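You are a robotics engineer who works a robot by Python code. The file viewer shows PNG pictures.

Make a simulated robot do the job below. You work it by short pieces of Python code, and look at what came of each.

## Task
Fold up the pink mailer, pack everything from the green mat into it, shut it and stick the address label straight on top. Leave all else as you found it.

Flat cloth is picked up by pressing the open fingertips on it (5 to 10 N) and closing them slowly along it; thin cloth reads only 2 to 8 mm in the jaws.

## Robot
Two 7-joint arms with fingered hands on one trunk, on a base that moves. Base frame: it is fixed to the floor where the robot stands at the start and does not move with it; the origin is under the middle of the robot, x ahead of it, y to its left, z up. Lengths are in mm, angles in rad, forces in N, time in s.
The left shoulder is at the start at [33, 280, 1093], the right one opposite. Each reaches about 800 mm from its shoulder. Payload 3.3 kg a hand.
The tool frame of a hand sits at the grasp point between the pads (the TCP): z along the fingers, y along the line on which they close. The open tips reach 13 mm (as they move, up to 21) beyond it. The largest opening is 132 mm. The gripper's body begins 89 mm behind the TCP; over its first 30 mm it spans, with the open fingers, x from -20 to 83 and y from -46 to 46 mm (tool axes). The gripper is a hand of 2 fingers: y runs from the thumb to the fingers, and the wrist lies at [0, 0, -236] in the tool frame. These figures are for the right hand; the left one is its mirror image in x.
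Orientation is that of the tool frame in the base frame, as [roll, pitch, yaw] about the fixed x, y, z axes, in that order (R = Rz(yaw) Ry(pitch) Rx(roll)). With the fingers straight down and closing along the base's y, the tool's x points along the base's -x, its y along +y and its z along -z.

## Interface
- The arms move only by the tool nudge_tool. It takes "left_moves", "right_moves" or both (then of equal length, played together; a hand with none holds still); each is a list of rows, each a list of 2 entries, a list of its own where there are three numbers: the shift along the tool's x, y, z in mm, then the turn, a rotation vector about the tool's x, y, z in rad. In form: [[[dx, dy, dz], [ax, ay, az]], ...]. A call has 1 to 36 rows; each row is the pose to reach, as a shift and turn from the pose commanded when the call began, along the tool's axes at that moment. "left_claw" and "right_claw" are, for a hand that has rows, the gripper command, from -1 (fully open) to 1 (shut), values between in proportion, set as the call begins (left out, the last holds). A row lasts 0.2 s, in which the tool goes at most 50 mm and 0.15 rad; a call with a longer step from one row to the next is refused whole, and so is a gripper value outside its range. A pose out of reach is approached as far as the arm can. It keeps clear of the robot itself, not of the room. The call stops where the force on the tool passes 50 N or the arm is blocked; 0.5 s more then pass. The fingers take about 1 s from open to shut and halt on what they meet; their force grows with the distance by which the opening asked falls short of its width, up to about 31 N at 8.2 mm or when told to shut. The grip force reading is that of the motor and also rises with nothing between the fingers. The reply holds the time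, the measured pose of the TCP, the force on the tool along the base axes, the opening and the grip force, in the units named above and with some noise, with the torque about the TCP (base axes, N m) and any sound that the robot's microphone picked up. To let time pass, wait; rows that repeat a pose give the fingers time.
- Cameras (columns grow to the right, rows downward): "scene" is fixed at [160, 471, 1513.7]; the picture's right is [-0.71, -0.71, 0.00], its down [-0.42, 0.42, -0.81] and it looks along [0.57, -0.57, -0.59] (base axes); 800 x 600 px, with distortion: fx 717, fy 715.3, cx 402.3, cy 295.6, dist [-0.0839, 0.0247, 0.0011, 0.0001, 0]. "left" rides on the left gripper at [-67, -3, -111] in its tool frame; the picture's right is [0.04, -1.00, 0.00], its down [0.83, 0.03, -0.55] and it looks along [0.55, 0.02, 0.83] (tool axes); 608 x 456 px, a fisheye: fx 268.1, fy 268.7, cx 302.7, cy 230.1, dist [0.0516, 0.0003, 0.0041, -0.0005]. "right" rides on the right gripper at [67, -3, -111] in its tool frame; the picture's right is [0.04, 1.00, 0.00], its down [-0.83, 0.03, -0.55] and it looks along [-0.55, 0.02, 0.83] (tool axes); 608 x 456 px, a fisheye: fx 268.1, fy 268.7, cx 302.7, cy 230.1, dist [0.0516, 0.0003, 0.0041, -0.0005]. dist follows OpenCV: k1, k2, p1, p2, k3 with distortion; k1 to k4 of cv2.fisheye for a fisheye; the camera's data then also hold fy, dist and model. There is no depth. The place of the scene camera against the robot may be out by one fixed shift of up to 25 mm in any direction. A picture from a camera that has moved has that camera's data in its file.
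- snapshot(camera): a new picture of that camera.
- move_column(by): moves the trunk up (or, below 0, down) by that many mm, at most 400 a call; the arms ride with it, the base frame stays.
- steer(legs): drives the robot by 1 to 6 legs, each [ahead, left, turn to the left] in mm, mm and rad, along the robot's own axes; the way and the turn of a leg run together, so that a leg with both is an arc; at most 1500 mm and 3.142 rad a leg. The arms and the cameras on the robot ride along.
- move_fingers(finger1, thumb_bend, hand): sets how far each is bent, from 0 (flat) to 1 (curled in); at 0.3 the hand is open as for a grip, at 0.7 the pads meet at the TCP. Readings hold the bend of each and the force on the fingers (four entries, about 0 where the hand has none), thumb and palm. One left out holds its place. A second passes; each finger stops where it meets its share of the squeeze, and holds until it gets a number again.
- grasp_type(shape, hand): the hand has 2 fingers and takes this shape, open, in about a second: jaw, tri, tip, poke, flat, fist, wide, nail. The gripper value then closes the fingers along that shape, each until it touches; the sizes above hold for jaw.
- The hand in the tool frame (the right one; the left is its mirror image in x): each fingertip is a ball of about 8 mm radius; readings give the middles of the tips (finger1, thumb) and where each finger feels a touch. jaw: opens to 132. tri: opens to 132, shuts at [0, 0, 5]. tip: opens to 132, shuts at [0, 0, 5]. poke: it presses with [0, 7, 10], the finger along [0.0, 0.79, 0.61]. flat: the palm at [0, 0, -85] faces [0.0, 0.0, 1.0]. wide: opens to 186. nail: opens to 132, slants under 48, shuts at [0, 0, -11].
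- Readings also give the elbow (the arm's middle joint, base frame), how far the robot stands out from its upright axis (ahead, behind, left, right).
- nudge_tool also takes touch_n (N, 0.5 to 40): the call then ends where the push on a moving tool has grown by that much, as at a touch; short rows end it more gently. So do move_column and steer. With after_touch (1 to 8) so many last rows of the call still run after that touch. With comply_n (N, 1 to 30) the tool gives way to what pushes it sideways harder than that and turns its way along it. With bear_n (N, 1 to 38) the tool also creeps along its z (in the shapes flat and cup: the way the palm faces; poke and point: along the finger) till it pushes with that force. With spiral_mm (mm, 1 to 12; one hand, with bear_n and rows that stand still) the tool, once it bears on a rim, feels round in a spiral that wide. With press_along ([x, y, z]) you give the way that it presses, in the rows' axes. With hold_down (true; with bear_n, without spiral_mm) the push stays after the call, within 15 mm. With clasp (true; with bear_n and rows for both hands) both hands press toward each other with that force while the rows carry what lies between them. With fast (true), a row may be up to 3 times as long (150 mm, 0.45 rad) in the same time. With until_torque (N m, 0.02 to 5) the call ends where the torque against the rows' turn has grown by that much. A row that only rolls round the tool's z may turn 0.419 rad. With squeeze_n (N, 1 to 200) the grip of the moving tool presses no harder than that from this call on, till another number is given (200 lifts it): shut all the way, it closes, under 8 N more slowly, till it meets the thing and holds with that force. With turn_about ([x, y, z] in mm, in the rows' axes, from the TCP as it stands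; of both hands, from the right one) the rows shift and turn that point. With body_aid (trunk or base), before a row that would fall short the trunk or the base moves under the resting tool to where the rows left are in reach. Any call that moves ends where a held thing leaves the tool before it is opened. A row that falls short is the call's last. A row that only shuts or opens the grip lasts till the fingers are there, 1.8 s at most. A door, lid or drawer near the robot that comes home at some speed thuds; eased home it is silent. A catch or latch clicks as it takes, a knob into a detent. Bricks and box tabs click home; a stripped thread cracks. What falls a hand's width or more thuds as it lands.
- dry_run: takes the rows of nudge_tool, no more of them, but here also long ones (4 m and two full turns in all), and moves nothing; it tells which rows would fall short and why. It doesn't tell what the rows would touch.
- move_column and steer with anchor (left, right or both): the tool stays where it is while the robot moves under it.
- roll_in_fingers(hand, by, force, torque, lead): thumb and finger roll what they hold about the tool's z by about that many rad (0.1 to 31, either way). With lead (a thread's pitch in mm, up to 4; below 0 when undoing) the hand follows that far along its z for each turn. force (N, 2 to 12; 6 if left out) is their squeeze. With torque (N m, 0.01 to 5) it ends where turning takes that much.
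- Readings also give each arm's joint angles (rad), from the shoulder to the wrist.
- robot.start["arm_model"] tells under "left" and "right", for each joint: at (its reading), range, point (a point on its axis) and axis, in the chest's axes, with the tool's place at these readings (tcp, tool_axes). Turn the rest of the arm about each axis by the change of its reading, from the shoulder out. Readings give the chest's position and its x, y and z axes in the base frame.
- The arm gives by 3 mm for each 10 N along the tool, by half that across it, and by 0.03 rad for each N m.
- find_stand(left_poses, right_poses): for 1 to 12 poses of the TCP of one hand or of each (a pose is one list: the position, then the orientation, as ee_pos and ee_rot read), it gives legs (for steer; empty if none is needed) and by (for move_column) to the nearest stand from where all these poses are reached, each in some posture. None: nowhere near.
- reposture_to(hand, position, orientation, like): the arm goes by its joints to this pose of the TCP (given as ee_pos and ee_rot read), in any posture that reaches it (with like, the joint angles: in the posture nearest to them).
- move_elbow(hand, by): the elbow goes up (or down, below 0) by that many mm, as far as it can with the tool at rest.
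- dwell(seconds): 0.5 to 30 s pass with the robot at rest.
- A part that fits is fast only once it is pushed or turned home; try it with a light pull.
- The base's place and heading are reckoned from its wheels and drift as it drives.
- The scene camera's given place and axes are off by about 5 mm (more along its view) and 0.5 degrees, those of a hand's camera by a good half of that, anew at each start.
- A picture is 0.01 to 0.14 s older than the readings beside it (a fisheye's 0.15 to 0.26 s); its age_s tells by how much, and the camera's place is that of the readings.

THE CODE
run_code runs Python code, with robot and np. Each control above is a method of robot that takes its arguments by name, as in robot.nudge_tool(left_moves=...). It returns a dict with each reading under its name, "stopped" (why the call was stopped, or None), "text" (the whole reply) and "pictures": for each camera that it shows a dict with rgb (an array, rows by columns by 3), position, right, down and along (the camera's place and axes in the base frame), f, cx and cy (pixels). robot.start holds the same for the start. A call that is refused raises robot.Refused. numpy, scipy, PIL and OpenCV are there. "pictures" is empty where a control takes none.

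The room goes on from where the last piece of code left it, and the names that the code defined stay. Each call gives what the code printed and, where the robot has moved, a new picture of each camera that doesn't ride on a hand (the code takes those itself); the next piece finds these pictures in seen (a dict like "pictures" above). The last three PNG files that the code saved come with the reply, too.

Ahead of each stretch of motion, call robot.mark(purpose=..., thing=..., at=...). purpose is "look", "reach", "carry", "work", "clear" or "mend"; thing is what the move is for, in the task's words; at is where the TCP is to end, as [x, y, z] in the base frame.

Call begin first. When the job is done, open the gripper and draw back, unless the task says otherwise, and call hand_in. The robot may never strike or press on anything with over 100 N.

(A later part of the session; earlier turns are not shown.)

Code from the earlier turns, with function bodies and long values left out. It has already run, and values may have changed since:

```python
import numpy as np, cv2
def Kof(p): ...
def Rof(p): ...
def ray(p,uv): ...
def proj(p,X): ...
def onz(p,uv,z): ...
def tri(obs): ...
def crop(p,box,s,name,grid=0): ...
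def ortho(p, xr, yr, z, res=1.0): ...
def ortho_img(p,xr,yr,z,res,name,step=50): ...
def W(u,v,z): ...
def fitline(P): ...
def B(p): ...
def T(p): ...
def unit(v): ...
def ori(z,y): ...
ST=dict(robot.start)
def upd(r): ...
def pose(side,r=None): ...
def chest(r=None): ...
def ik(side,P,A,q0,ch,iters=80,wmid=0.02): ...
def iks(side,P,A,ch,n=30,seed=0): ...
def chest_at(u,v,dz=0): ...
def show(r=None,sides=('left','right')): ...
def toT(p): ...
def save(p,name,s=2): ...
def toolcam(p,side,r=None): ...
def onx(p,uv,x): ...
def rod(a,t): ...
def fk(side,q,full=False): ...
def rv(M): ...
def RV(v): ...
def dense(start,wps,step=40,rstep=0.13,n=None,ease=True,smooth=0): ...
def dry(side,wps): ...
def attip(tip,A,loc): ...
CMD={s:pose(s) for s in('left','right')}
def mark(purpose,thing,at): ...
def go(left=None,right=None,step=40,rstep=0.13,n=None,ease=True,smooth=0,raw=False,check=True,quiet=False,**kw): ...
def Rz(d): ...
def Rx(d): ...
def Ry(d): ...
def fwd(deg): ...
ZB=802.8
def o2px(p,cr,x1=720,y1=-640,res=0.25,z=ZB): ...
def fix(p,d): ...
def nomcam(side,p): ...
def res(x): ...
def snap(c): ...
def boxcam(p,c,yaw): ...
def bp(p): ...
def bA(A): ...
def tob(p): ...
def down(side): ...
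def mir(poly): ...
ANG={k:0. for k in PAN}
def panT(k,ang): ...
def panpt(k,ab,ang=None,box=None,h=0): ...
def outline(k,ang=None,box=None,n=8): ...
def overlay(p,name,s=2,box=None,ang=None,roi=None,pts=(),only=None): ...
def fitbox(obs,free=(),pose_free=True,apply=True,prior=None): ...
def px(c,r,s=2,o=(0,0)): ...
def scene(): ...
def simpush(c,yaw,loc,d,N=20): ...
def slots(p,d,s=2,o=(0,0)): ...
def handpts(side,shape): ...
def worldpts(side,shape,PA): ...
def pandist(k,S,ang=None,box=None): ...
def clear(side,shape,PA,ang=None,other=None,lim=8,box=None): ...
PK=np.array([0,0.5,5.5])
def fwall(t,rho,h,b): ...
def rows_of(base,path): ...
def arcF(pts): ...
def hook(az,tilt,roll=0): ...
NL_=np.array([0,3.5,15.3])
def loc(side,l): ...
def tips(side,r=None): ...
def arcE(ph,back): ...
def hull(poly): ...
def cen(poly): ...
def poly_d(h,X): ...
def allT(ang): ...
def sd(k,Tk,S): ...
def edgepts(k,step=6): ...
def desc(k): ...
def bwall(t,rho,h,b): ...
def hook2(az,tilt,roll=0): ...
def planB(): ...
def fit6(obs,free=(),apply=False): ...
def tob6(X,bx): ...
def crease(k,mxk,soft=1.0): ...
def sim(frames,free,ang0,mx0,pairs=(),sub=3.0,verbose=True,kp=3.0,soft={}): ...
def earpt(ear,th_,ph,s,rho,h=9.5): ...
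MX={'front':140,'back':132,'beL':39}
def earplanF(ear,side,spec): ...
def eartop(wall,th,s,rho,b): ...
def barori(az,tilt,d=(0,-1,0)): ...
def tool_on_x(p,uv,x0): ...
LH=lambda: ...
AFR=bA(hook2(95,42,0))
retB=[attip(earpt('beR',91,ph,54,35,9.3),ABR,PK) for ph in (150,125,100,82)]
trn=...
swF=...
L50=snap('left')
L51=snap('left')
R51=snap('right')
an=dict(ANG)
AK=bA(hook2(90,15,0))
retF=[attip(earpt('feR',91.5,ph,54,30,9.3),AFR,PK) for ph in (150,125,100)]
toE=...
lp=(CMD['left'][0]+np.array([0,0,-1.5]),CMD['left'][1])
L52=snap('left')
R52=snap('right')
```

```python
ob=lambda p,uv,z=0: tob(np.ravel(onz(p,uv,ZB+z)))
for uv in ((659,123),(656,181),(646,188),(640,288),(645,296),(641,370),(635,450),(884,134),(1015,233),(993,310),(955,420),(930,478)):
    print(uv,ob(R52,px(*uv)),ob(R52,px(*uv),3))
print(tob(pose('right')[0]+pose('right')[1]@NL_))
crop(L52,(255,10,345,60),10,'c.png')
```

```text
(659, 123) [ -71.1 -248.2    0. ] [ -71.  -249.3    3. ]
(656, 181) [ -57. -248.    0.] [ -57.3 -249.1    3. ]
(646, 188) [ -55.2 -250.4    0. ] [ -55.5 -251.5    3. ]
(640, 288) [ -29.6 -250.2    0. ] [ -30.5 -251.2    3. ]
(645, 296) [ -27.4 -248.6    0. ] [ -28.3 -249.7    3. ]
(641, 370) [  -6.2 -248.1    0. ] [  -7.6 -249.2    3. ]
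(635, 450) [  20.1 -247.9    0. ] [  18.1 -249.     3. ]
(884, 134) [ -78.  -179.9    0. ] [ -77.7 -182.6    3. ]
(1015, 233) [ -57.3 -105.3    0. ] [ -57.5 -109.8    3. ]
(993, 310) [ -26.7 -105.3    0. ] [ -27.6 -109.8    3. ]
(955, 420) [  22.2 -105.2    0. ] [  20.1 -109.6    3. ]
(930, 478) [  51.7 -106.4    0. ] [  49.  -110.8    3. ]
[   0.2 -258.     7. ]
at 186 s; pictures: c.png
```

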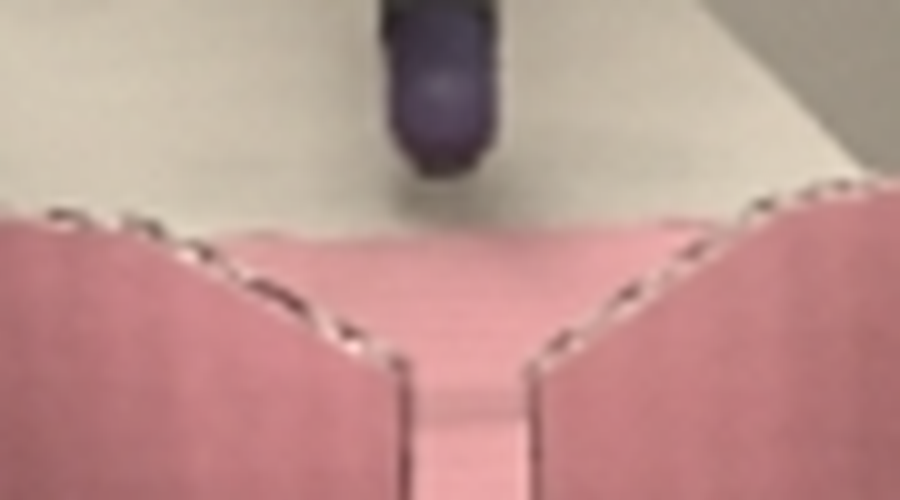

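```python
w1=attip(bp((-2,-254,-1.4)),AK,NL_)
mark('reach','edge of the right side flap of the pink mailer',w1[0])
go(right=[w1],n=3,quiet=True)
print(tob(pose('right')[0]+pose('right')[1]@NL_), ST['right_ft_force'])
w2=attip(bp((-2,-245.3,-2.2)),AK,NL_)
go(right=[w2],n=7,ease=False,bear_n=3,press_along=down('right'))
print(tob(pose('right')[0]+pose('right')[1]@NL_),tob(CMD['right'][0]+CMD['right'][1]@NL_)); tips('right'); show(sides=('left',))
L53=snap('left'); R53=snap('right')
crop(L53,(255,10,345,60),10,'c.png'); crop(R53,(260,150,400,280),7,'r.png')
```

```text
NOTE ["right joints allow a turn about the tool's z of: [2.618, -3.665]"]
[  -2.5 -255.4    0. ] [-0.9, -0.2, 0.5]
NOTE ["right joints allow a turn about the tool's z of: [2.618, -3.665]"]
t 188.4 stopped: None {}
right P [ 523.2 -874.6  813.4] z [0.04, 0.25, -0.97] y [0.16, 0.95, 0.25] F [-0.8 -4.5  5.7] w 0.1 gf 0.0 ff [0.0, 0.0, 0.1, 0.0, 7.1, 0.0]
    q [1.457, 1.072, -2.108, 1.47, -0.782, 0.216, 0.585] elbow [ 347.4 -973.4 1234.6] tips [[0.0, 11.2, -33.4], [-0.1, 0.5, 4.5]]
[  -3.1 -247.8   -3.3] [  -3.1 -246.9   -5.1]
  tips [array([  -3. , -252.7,   45.7]), array([  -3. , -253.4,    6.4])] touch [None, array([  -2. , -248.7,   -1.2])] [None, [-1.1, 3.2, 13.0]]
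t 188.4 stopped: None {}
left P [ 583.3 -528.8  843.5] z [-0.14, -0.88, -0.45] y [0.99, -0.16, 0.0] F [ 1.1  5.5 18. ] w 131.1 gf 23.9 ff [23.8, 0.0, 0.0, 0.0, 24.1, 0.0]
    q [1.079, 0.019, -1.955, 0.681, -0.136, 0.801, 2.506] elbow [ 448.2 -189.2 1118.2] tips [[-0.5, 77.8, 0.8], [-0.4, -80.1, -0.4]]
at 188 s; pictures: scene, c.png, r.png
```

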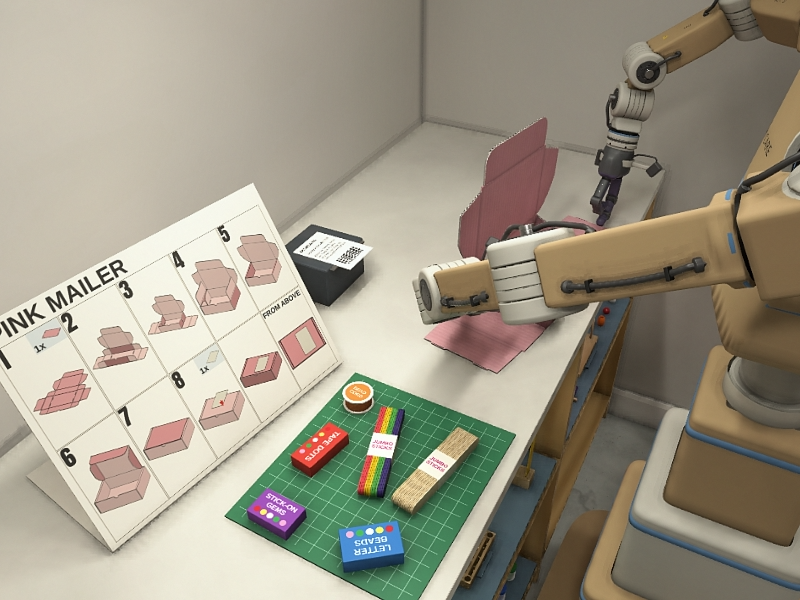

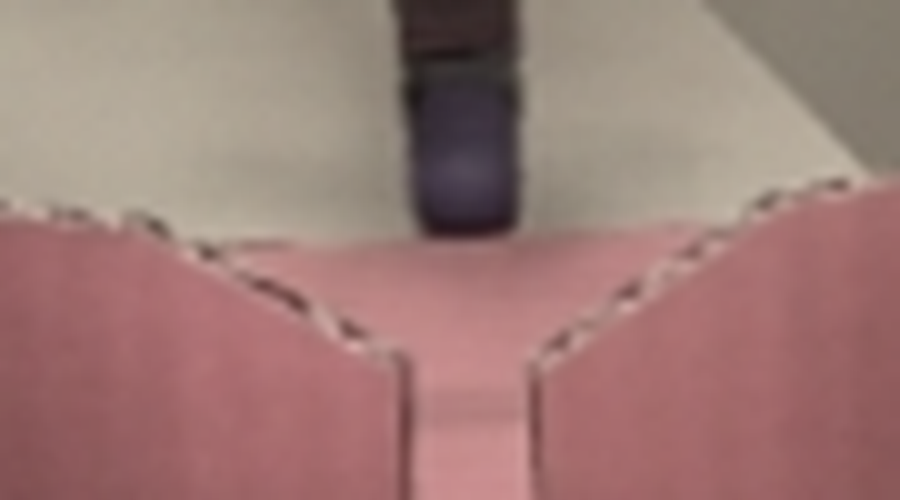

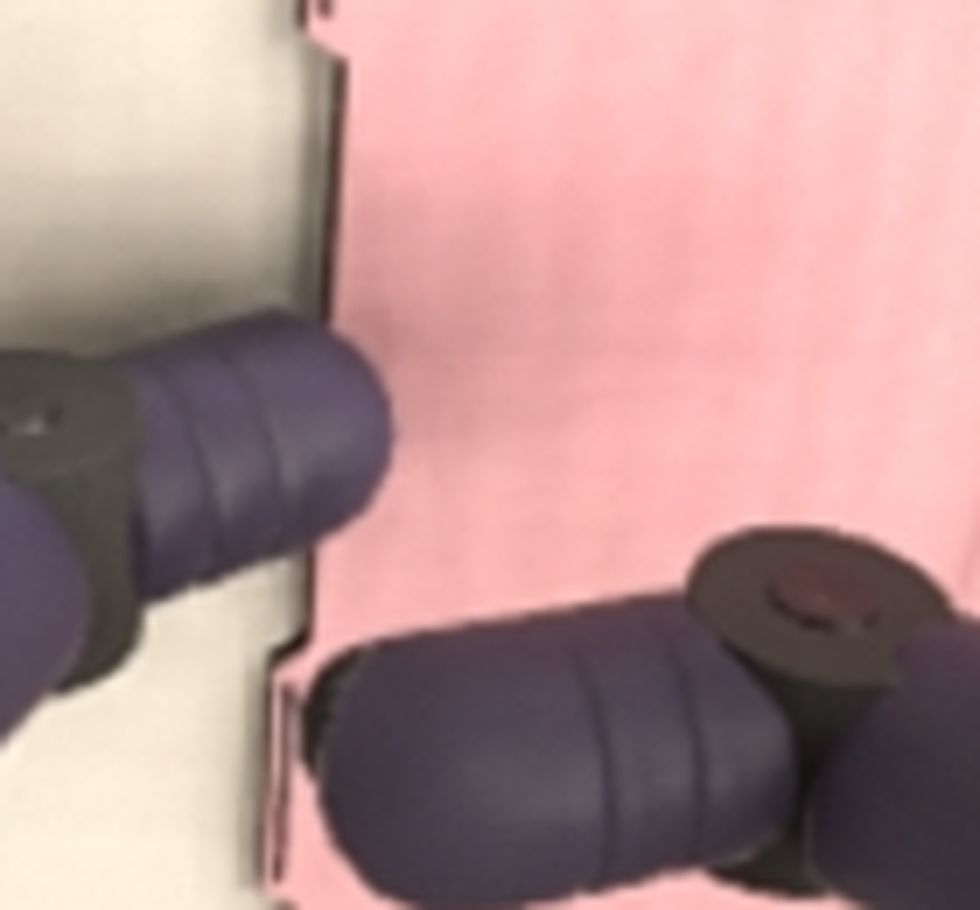

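```python
c=tob(CMD['right'][0]+CMD['right'][1]@NL_)
w3=attip(bp((c[0],c[1]+3.5,c[2]+0.3)),AK,NL_)
go(right=[w3],n=4,ease=False,bear_n=3,press_along=down('right'))
print(tob(pose('right')[0]+pose('right')[1]@NL_),tob(CMD['right'][0]+CMD['right'][1]@NL_)); tips('right'); show(sides=('left',))
L54=snap('left'); R54=snap('right')
crop(L54,(255,10,345,60),10,'c.png'); crop(R54,(260,150,400,280),7,'r.png')
```

```text
NOTE ["right joints allow a turn about the tool's z of: [2.618, -3.665]"]
t 189.7 stopped: None {}
right P [ 524.3 -873.6  814.4] z [0.04, 0.24, -0.97] y [0.15, 0.96, 0.25] F [-0.5 -6.3  4.5] w 0.1 gf 0.0 ff [0.0, 0.0, 0.0, 0.1, 7.4, 0.0]
    q [1.464, 1.07, -2.105, 1.484, -0.792, 0.206, 0.59] elbow [ 347.9 -971.7 1232.6] tips [[0.0, 11.2, -33.4], [0.1, -2.3, 6.7]]
[  -2.2 -246.7   -2.4] [  -2.2 -245.5   -3.9]
  tips [array([  -2.1, -251.3,   46.7]), array([  -2.2, -254.4,    4.5])] touch [None, array([  -1.2, -250.4,   -2.2])] [None, [-1.0, 0.0, 14.2]]
t 189.7 stopped: None {}
left P [ 583.3 -528.8  843.5] z [-0.14, -0.88, -0.45] y [0.99, -0.16, 0.0] F [ 0.7  6.2 18.2] w 131.1 gf 24.3 ff [23.7, 0.0, 0.0, 0.1, 24.3, 0.1]
    q [1.079, 0.021, -1.955, 0.681, -0.136, 0.803, 2.506] elbow [ 448.2 -189.2 1118.2] tips [[-0.5, 77.8, 0.8], [-0.4, -80.1, -0.4]]
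at 190 s; pictures: scene, c.png, r.png
```

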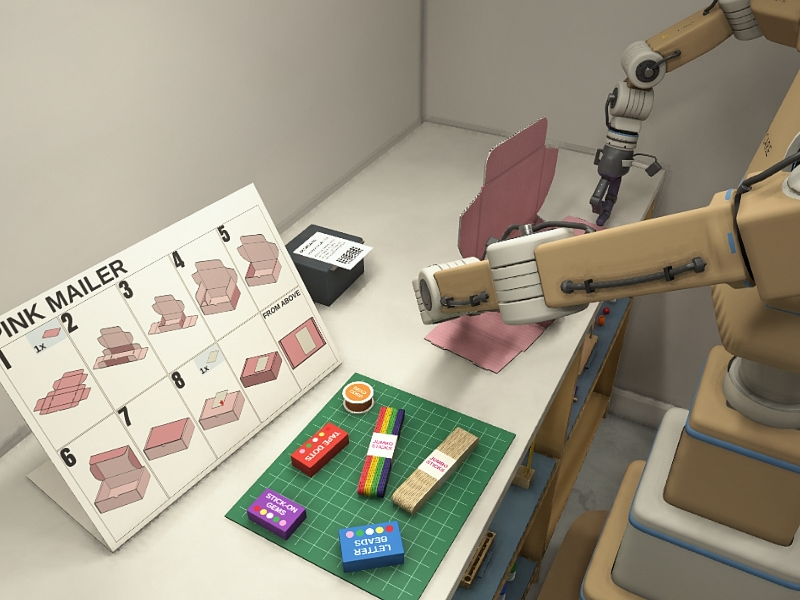

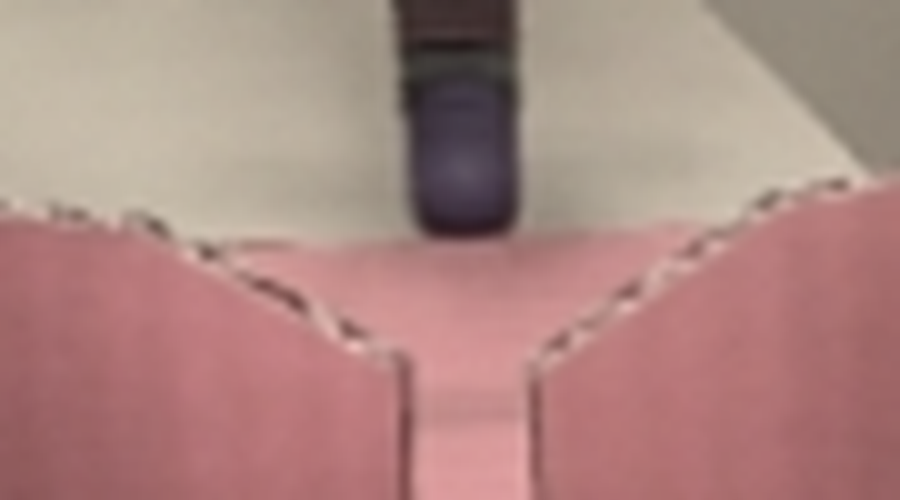

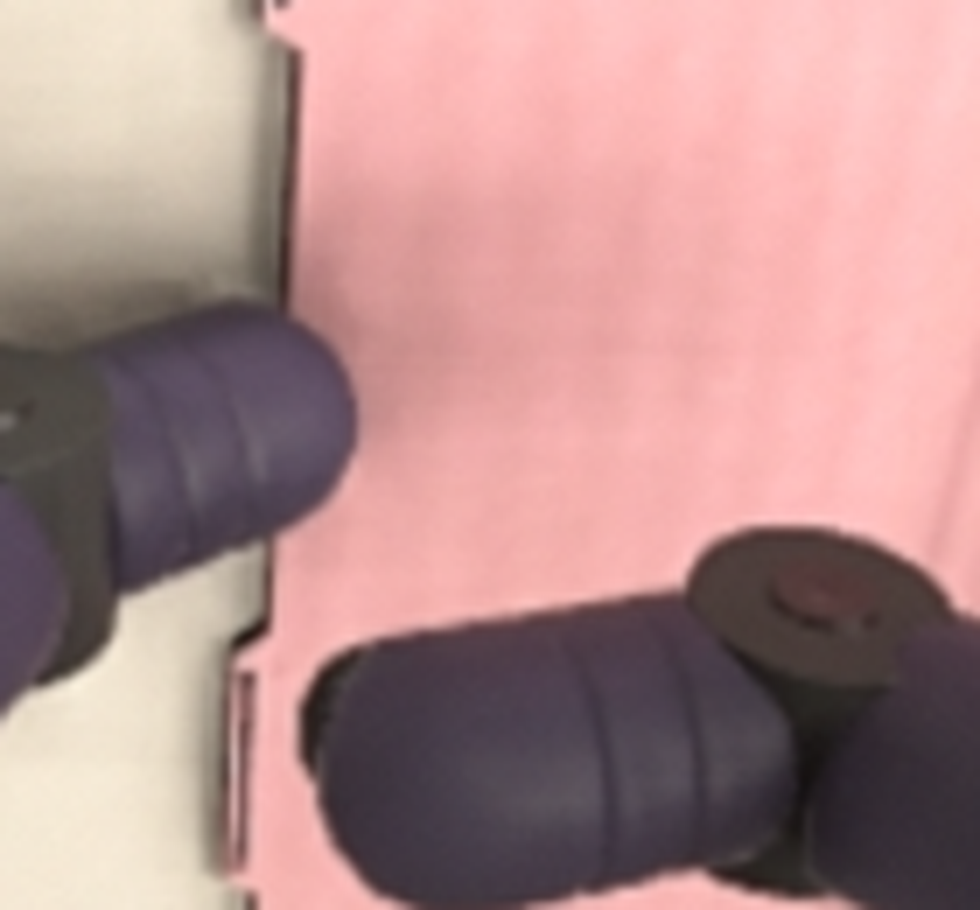

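```python
def sidept(sg,al,R,h=0,a=0):
    t=np.radians(al)
    return bp((a,sg*(111.5+R*np.cos(t)+h*np.sin(t)),R*np.sin(t)-h*np.cos(t)))
arcS=[attip(sidept(-1,al,R,2,-2.2),AK,NL_) for al,R in ((1,133.5),(4,133.5),(8,134),(12,134.5))]
mark('work','raise the right side flap of the pink mailer',arcS[-1][0])
go(right=arcS,n=6)
tips('right'); show(sides=('left',))
L55=snap('left'); R55=snap('right'); an=dict(ANG); an['outR']=12
overlay(L55,'l.png',ang=an,only=['base','front','feL','outL','beL','back','feR','beR','outR','inR']); overlay(R55,'r.png',ang=an,only=['base','front','back','feR','beR','outR','inR','dustR'])
```

```text
NOTE ["right joints allow a turn about the tool's z of: [2.443, -3.665]"]
t 191.4 stopped: None {}
right P [ 523.1 -870.5  843.2] z [0.04, 0.26, -0.96] y [0.15, 0.95, 0.26] F [-2.1 -5.4  0.9] w 0.1 gf 0.1 ff [0.1, 0.0, 0.1, 0.0, 5.3, 0.0]
    q [1.539, 1.119, -2.08, 1.548, -0.874, 0.213, 0.593] elbow [ 339.8 -981.9 1247. ] tips [[0.0, 11.2, -33.4], [0.3, 0.4, 4.5]]
  tips [array([  -3.8, -249. ,   75.6]), array([  -4.2, -249.4,   36.2])] touch [None, array([  -0.2, -245. ,   27.4])] [None, [-3.7, 2.4, 14.1]]
t 191.4 stopped: None {}
left P [ 583.3 -528.7  843.5] z [-0.14, -0.88, -0.45] y [0.99, -0.16, 0.0] F [ 1.   6.1 17.6] w 131.1 gf 23.8 ff [23.6, 0.1, 0.0, 0.0, 24.3, 0.0]
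    q [1.079, 0.021, -1.953, 0.684, -0.136, 0.801, 2.506] elbow [ 448.2 -189.2 1118.2] tips [[-0.5, 77.8, 0.8], [-0.4, -80.1, -0.4]]
at 191 s; pictures: scene, l.png, r.png
```

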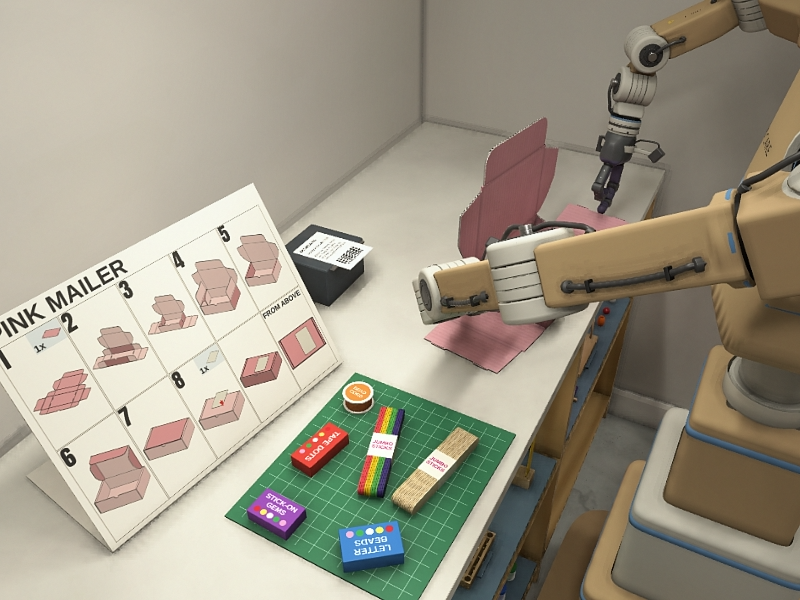

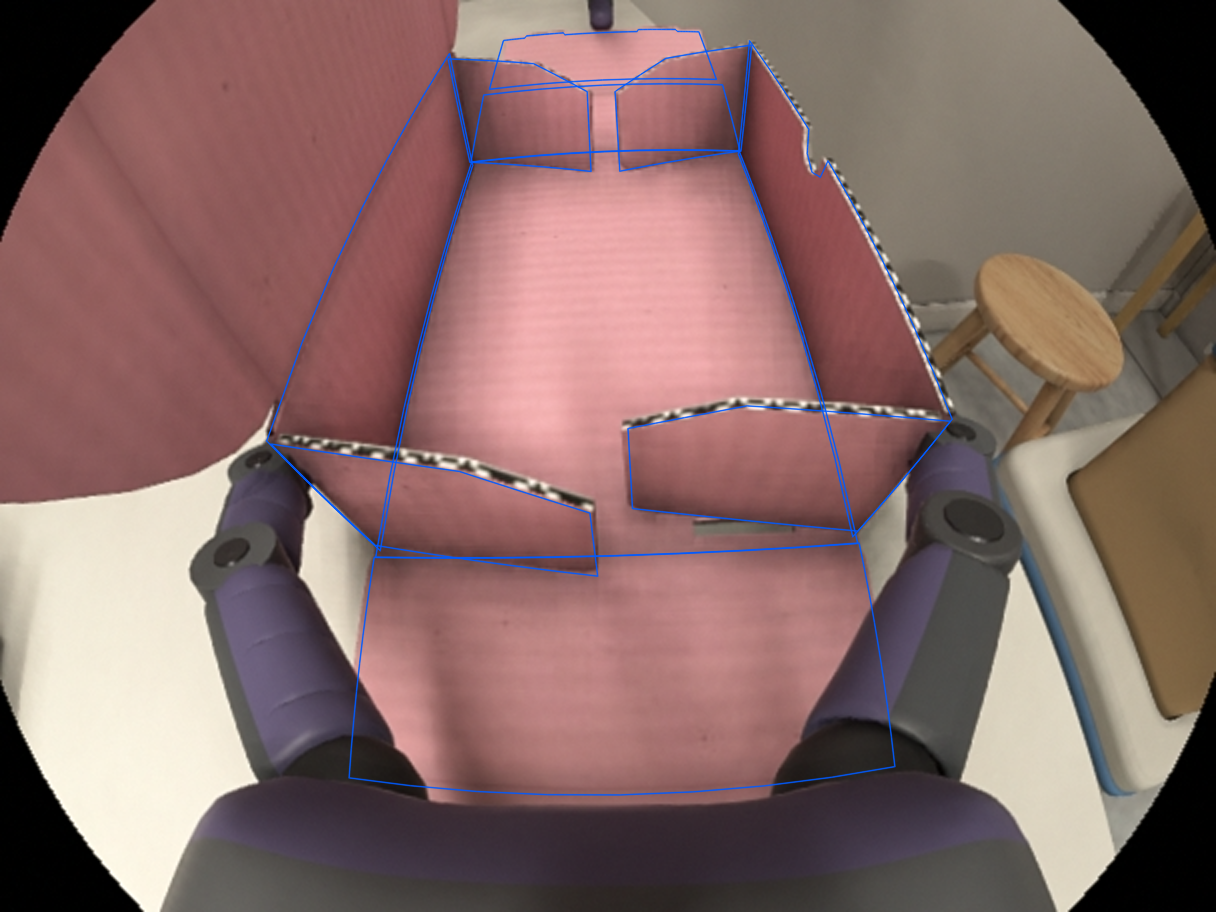

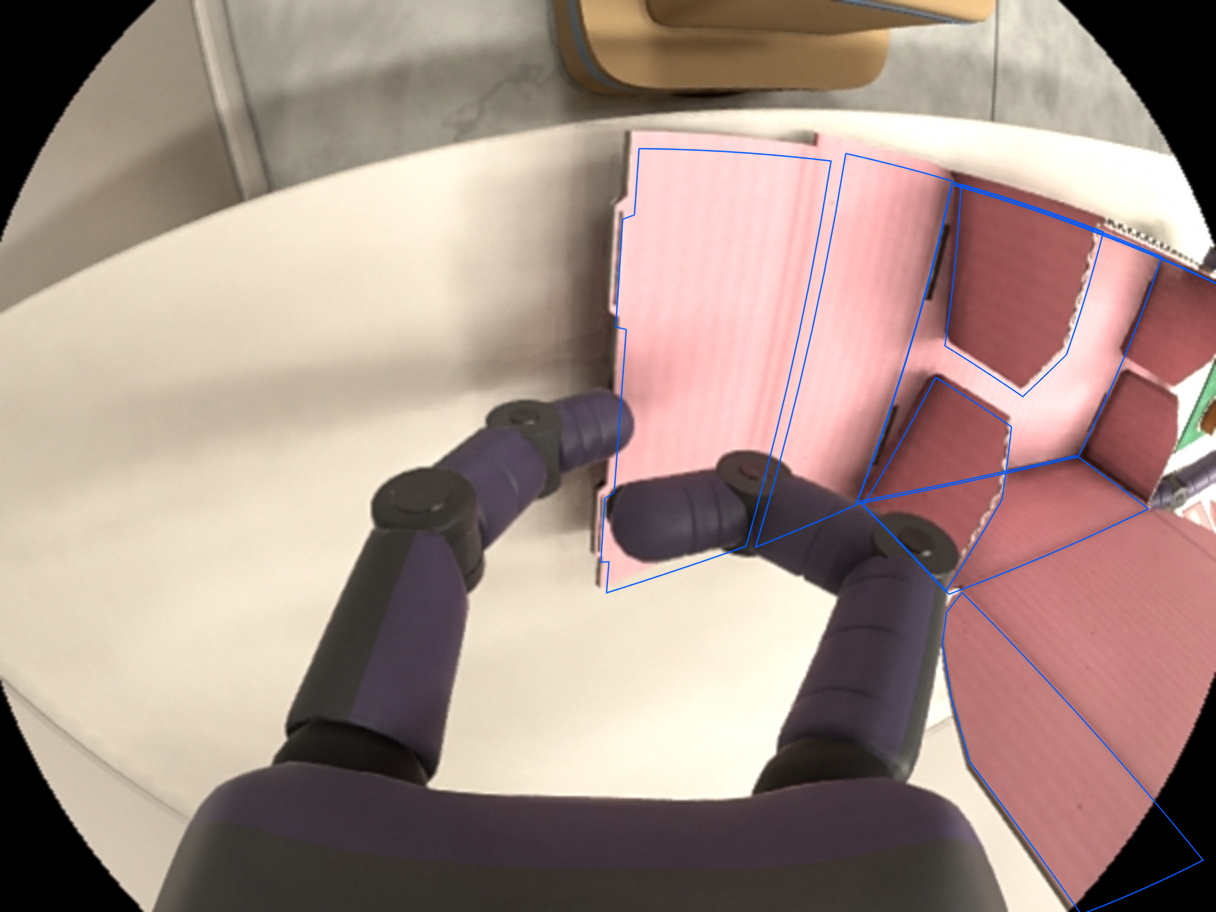

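```python
arcS=[attip(sidept(-1,al,R,2,-2.2),bA(hook2(90,tl,0)),NL_) for al,R,tl in ((20,134.7,14),(30,134.8,11),(42,134.8,7),(55,134.8,3))]
mark('work','raise the right side flap of the pink mailer',arcS[-1][0])
go(right=arcS,n=8)
tips('right'); show(sides=('left',))
L56=snap('left'); R56=snap('right'); an=dict(ANG); an['outR']=55
overlay(L56,'l.png',ang=an,only=['base','front','feL','outL','beL','back','feR','beR','outR','inR']); overlay(R56,'r.png',ang=an,only=['base','front','back','feR','beR','outR','inR','dustR'])
```

```text
NOTE ["right joints allow a turn about the tool's z of: [1.92, -4.014]"]
t 193.6 stopped: None {}
right P [ 534.9 -812.8  929.9] z [0.01, 0.06, -1.0] y [0.16, 0.99, 0.06] F [ 0.2  0.7 -0.7] w 0.1 gf 0.1 ff [0.0, 0.0, 0.1, 0.0, 0.0, 0.1]
    q [1.761, 0.96, -1.972, 1.831, -1.246, 0.068, 1.007] elbow [ 376.  -953.6 1290.3] tips [[0.0, 11.2, -33.4], [-0.1, -0.2, 5.0]]
  tips [array([  -1.4, -183.2,  161.2]), array([  -1.4, -192.1,  122.1])] touch [None, array([   2.2, -188.9,  113.2])] [None, [-3.7, 2.4, 14.1]]
t 193.6 stopped: None {}
left P [ 583.3 -529.1  843.4] z [-0.14, -0.88, -0.45] y [0.99, -0.16, 0.0] F [ 0.2  4.  17.5] w 131.1 gf 23.8 ff [23.9, 0.1, 0.0, 0.0, 24.3, 0.0]
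    q [1.079, 0.021, -1.953, 0.686, -0.136, 0.798, 2.506] elbow [ 448.2 -189.2 1118.2] tips [[-0.5, 77.8, 0.8], [-0.4, -80.1, -0.4]]
at 194 s; pictures: scene, l.png, r.png
```

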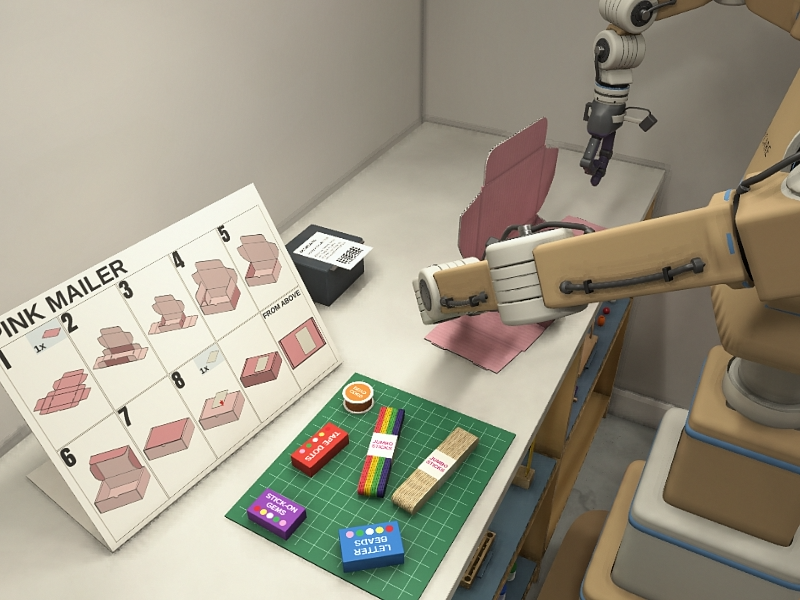

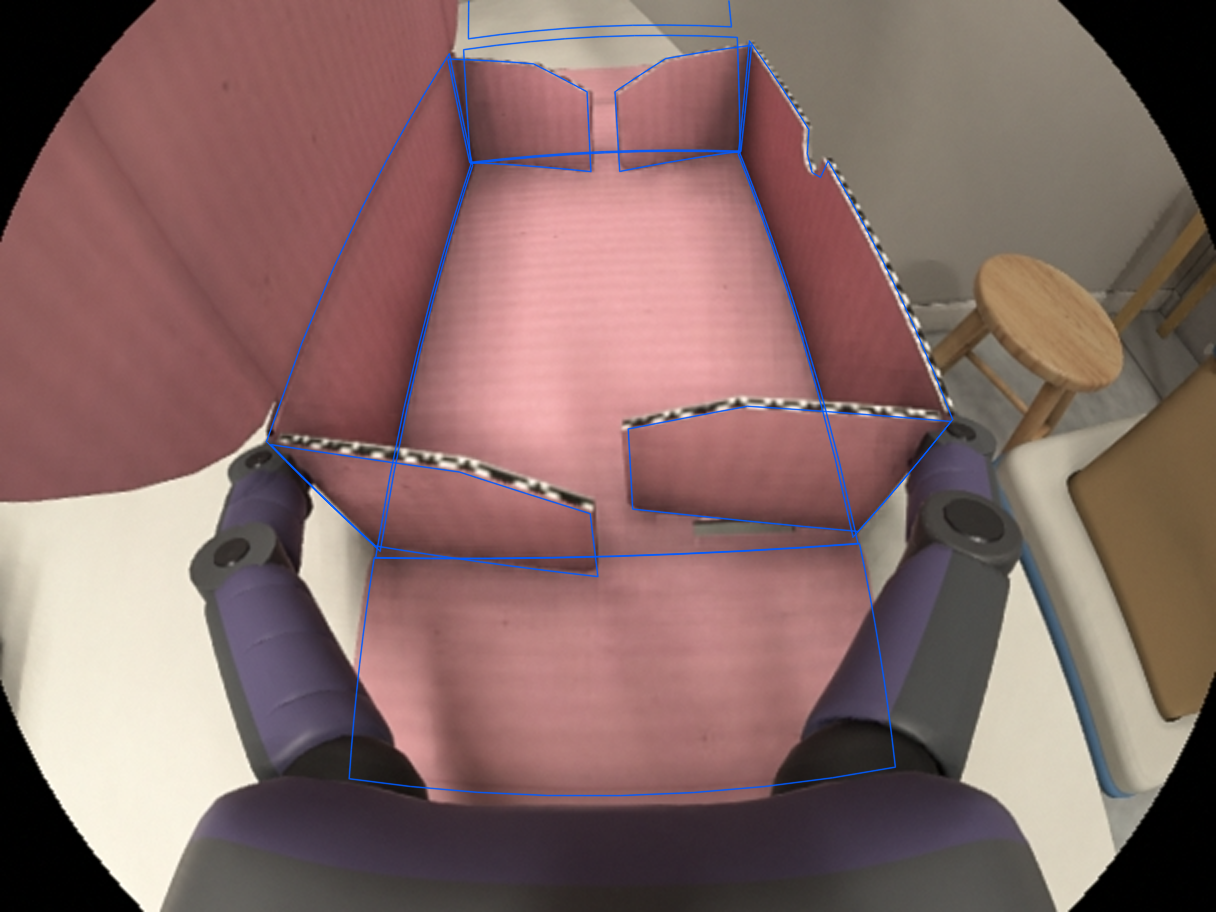

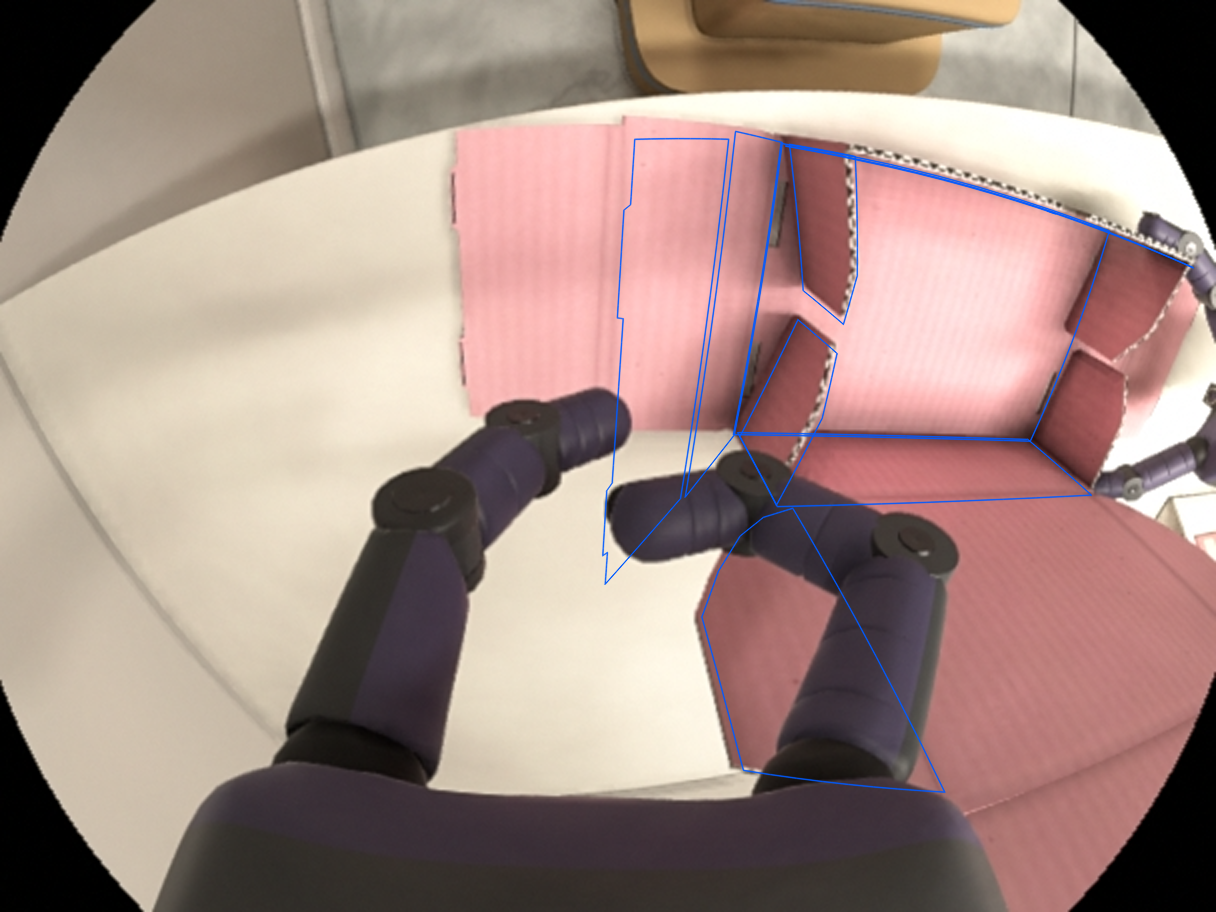

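```python
print([ob(R56,px(*uv)) for uv in ((458,131),(459,280),(472,414))])
back_=[attip(bp((-2,-235,60)),bA(hook2(90,10,0)),NL_),attip(bp((-2,-254,12)),AK,NL_),attip(bp((-2,-254,-1.4)),AK,NL_)]
mark('mend','edge of the right side flap of the pink mailer',back_[-1][0])
go(right=back_,n=8,smooth=1,quiet=True)
print(tob(pose('right')[0]+pose('right')[1]@NL_), ST['right_ft_force'])
w2=attip(bp((-2,-243,-2.2)),AK,NL_)
go(right=[w2],n=8,ease=False,bear_n=3,press_along=down('right'))
print(tob(pose('right')[0]+pose('right')[1]@NL_),tob(CMD['right'][0]+CMD['right'][1]@NL_)); tips('right'); show(sides=('left',))
```

```text
[array([ -70.7, -247.4,    0. ]), array([  -5.8, -249.3,    0. ]), array([  62.7, -247.8,    0. ])]
NOTE ["right joints allow a turn about the tool's z of: [2.618, -3.665]"]
[  -5.1 -251.4   -1.8] [-0.1, -0.2, -0.2]
NOTE ["right joints allow a turn about the tool's z of: [2.618, -3.665]"]
t 197.6 stopped: None {}
right P [ 522.8 -873.7  816.1] z [0.04, 0.25, -0.97] y [0.15, 0.95, 0.26] F [ -1.5 -10.    7.4] w 0.1 gf 0.1 ff [0.1, 0.0, 0.0, 0.1, 12.1, 0.0]
    q [1.426, 1.086, -2.047, 1.484, -0.81, 0.195, 0.571] elbow [ 342.1 -975.3 1232.4] tips [[0.0, 11.2, -33.4], [0.6, -2.7, 6.1]]
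[  -3.6 -246.9   -0.6] [  -3.6 -245.    -3.1]
  tips [array([  -3.7, -251.9,   48.5]), array([  -4.2, -255.2,    6.7])] touch [None, array([  -3.7, -250.3,   -0.6])] [None, [0.1, 0.2, 14.4]]
t 197.6 stopped: None {}
left P [ 583.4 -529.   843.3] z [-0.14, -0.88, -0.45] y [0.99, -0.16, 0.0] F [ 1.5  5.3 18.1] w 131.1 gf 24.1 ff [23.8, 0.0, 0.0, 0.0, 24.4, 0.1]
    q [1.075, 0.016, -1.957, 0.67, -0.134, 0.808, 2.505] elbow [ 445.6 -189.2 1119.6] tips [[-0.5, 77.8, 0.8], [-0.4, -80.1, -0.4]]
at 198 s; pictures: scene
```

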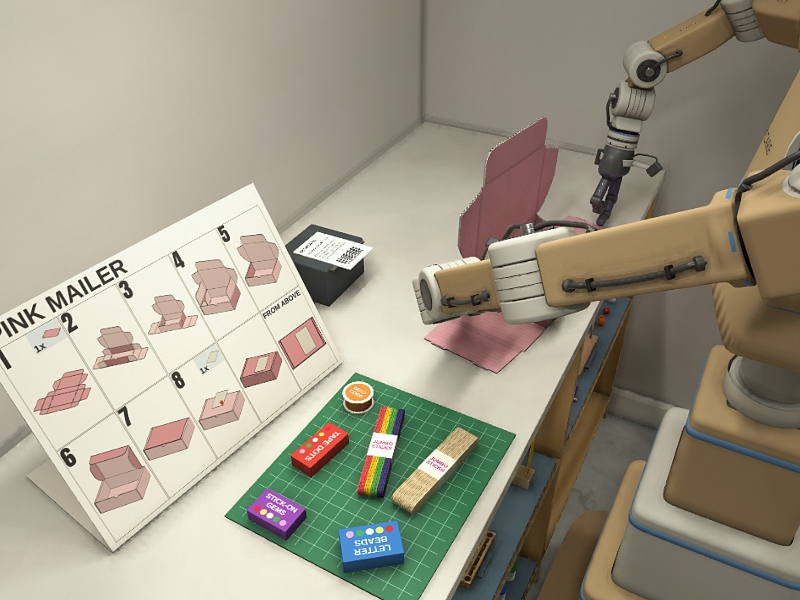

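```python
arcS=[attip(sidept(-1,al,R,2,-3),AK,NL_) for al,R in ((1,133),(4,133),(8,132.5),(12,131.5),(17,130))]
mark('work','raise the right side flap of the pink mailer',arcS[-1][0])
go(right=arcS,n=8)
tips('right'); show(sides=('left',))
L57=snap('left'); R57=snap('right'); an=dict(ANG); an['outR']=5; an['topR']=15; an['inR']=12
overlay(L57,'l.png',ang=an,only=['base','front','feL','outL','beL','back','feR','beR','outR','inR']); overlay(R57,'r.png',ang=an,only=['base','front','back','feR','beR','outR','inR','dustR'])
```

```text
NOTE ["right joints allow a turn about the tool's z of: [2.443, -3.665]"]
t 199.7 stopped: None {}
right P [ 524.7 -863.3  854. ] z [0.04, 0.26, -0.96] y [0.16, 0.95, 0.27] F [-3.5 -8.6  5. ] w 0.1 gf 0.0 ff [0.0, 0.1, 0.1, 0.0, 10.0, 0.1]
    q [1.52, 1.131, -2.007, 1.585, -0.925, 0.185, 0.614] elbow [ 333.9 -981.5 1246.9] tips [[0.0, 11.2, -33.4], [0.1, 5.9, 2.4]]
  tips [array([  -3.4, -241.7,   86.4]), array([  -3.5, -237.3,   50.5])] touch [None, array([  -1. , -232.5,   44.6])] [None, [-2.4, 9.0, 9.3]]
t 199.7 stopped: None {}
left P [ 583.3 -528.7  843.3] z [-0.14, -0.88, -0.45] y [0.99, -0.16, 0.0] F [ 1.   4.5 15.7] w 131.1 gf 23.5 ff [24.2, 0.0, 0.0, 0.0, 24.2, 0.0]
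    q [1.075, 0.017, -1.957, 0.67, -0.134, 0.808, 2.505] elbow [ 447.  -190.9 1117. ] tips [[-0.5, 77.8, 0.8], [-0.4, -80.1, -0.4]]
at 200 s; pictures: scene, l.png, r.png
```

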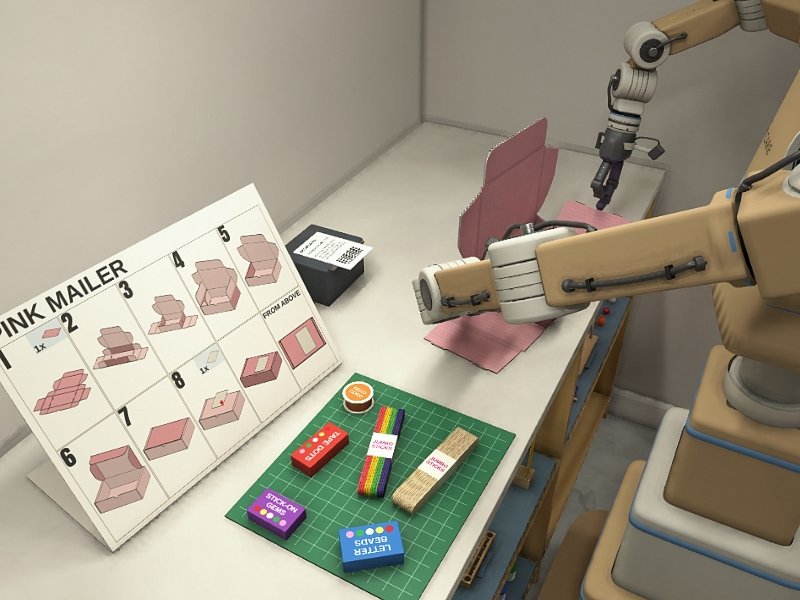

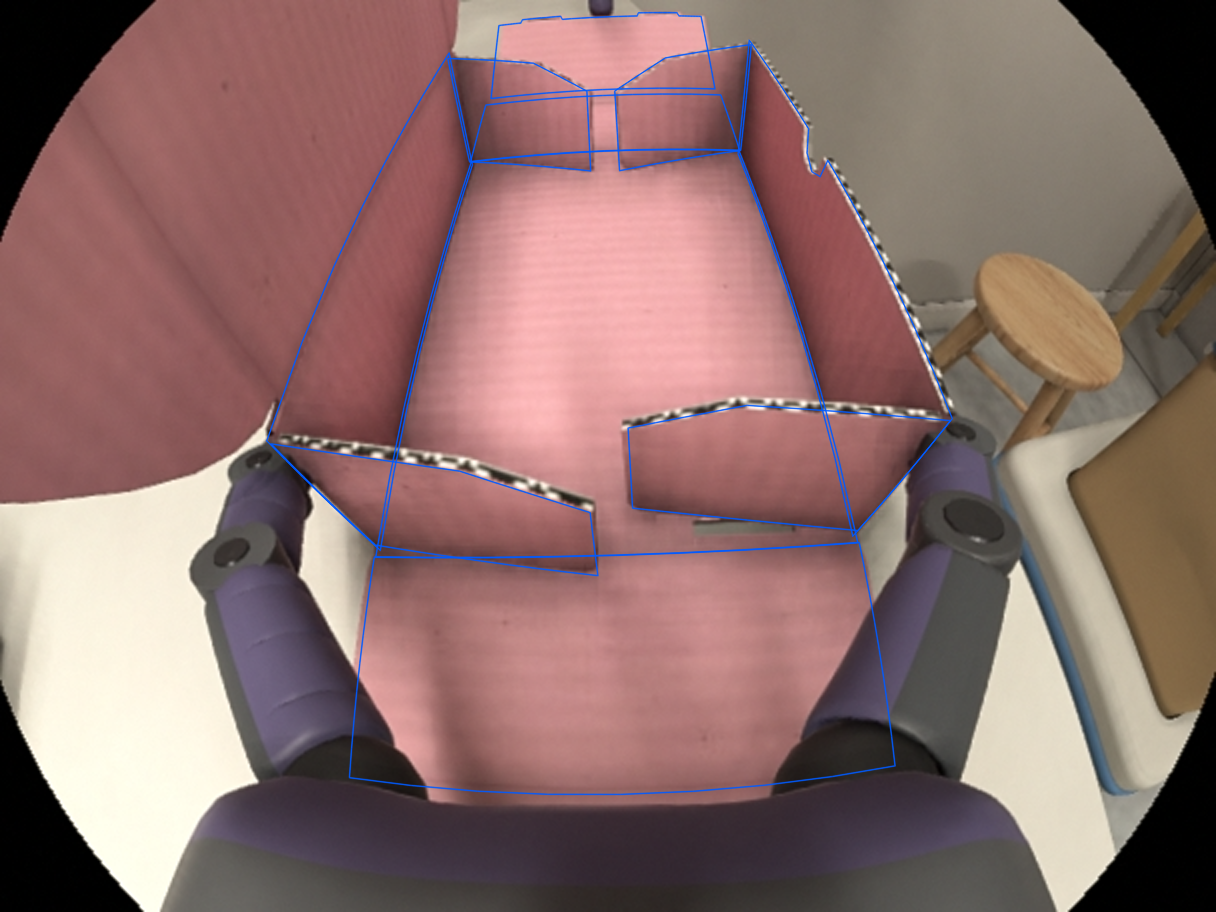

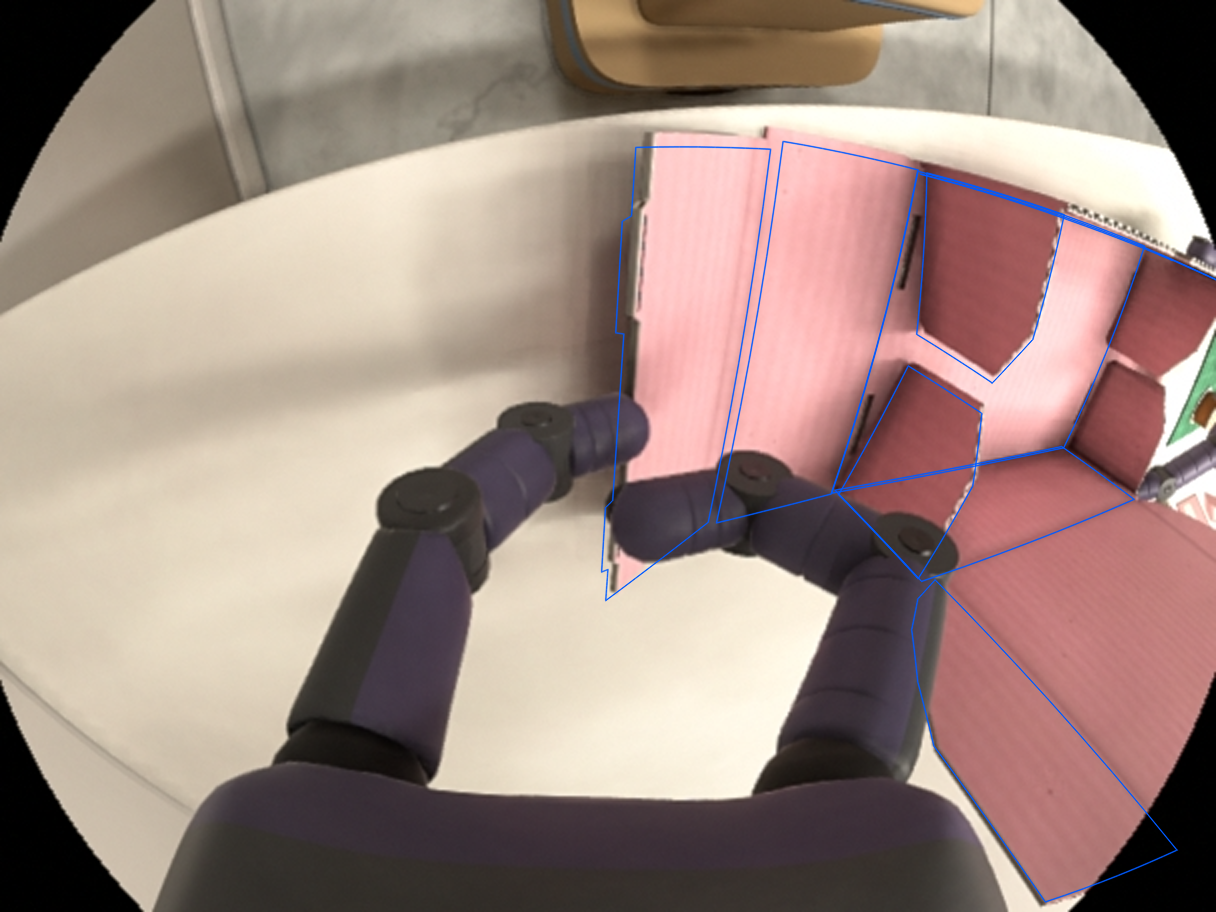

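```python
arcS=[attip(sidept(-1,al,R,2,-3),bA(hook2(90,tl,0)),NL_) for al,R,tl in ((23,128.5,13),(32,127.5,7),(42,127,0),(52,127,-8))]
print(dry('right',arcS))
mark('work','raise the right side flap of the pink mailer',arcS[-1][0])
go(right=arcS,n=9)
tips('right'); show(sides=('left',))
L58=snap('left'); R58=snap('right'); an=dict(ANG); an['outR']=30; an['topR']=25; an['inR']=18
overlay(L58,'l.png',ang=an,only=['base','front','feL','outL','beL','back','feR','beR','outR','inR']); overlay(R58,'r.png',ang=an,only=['base','front','back','feR','beR','outR','inR','dustR'])
```

```text
every row is in reach
right fingertips at the last pose, as now bent (base frame): [[748.0, -600.0, 947.0], [749.0, -610.0, 914.0]]
NOTE ["right joints allow a turn about the tool's z of: [1.745, -4.189]"]
t 202.4 stopped: None {}
right P [ 535.  -809.8  918.5] z [-0.02, -0.12, -0.99] y [0.16, 0.98, -0.12] F [-0.1  0.8 -0.4] w 0.1 gf 0.0 ff [0.1, 0.0, 0.1, 0.0, 0.0, 0.0]
    q [1.754, 0.77, -2.032, 1.822, -1.326, -0.012, 1.178] elbow [ 417.6 -912.3 1295.5] tips [[0.0, 11.2, -33.4], [0.5, 0.0, 5.0]]
  tips [array([  -1.8, -173.9,  147.4]), array([  -2.4, -189.8,  110.7])] touch [None, array([   0.5, -181.4,  105.4])] [None, [-2.4, 9.0, 9.3]]
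t 202.4 stopped: None {}
left P [ 583.2 -529.   843.2] z [-0.14, -0.88, -0.45] y [0.99, -0.16, 0.0] F [ 0.1  3.3 16.2] w 131.0 gf 24.6 ff [24.7, 0.0, 0.0, 0.0, 24.5, 0.0]
    q [1.084, 0.023, -1.97, 0.695, -0.115, 0.794, 2.525] elbow [ 449.5 -189.3 1120.5] tips [[-0.5, 77.8, 0.8], [-0.4, -80.1, -0.4]]
at 202 s; pictures: scene, l.png, r.png
```

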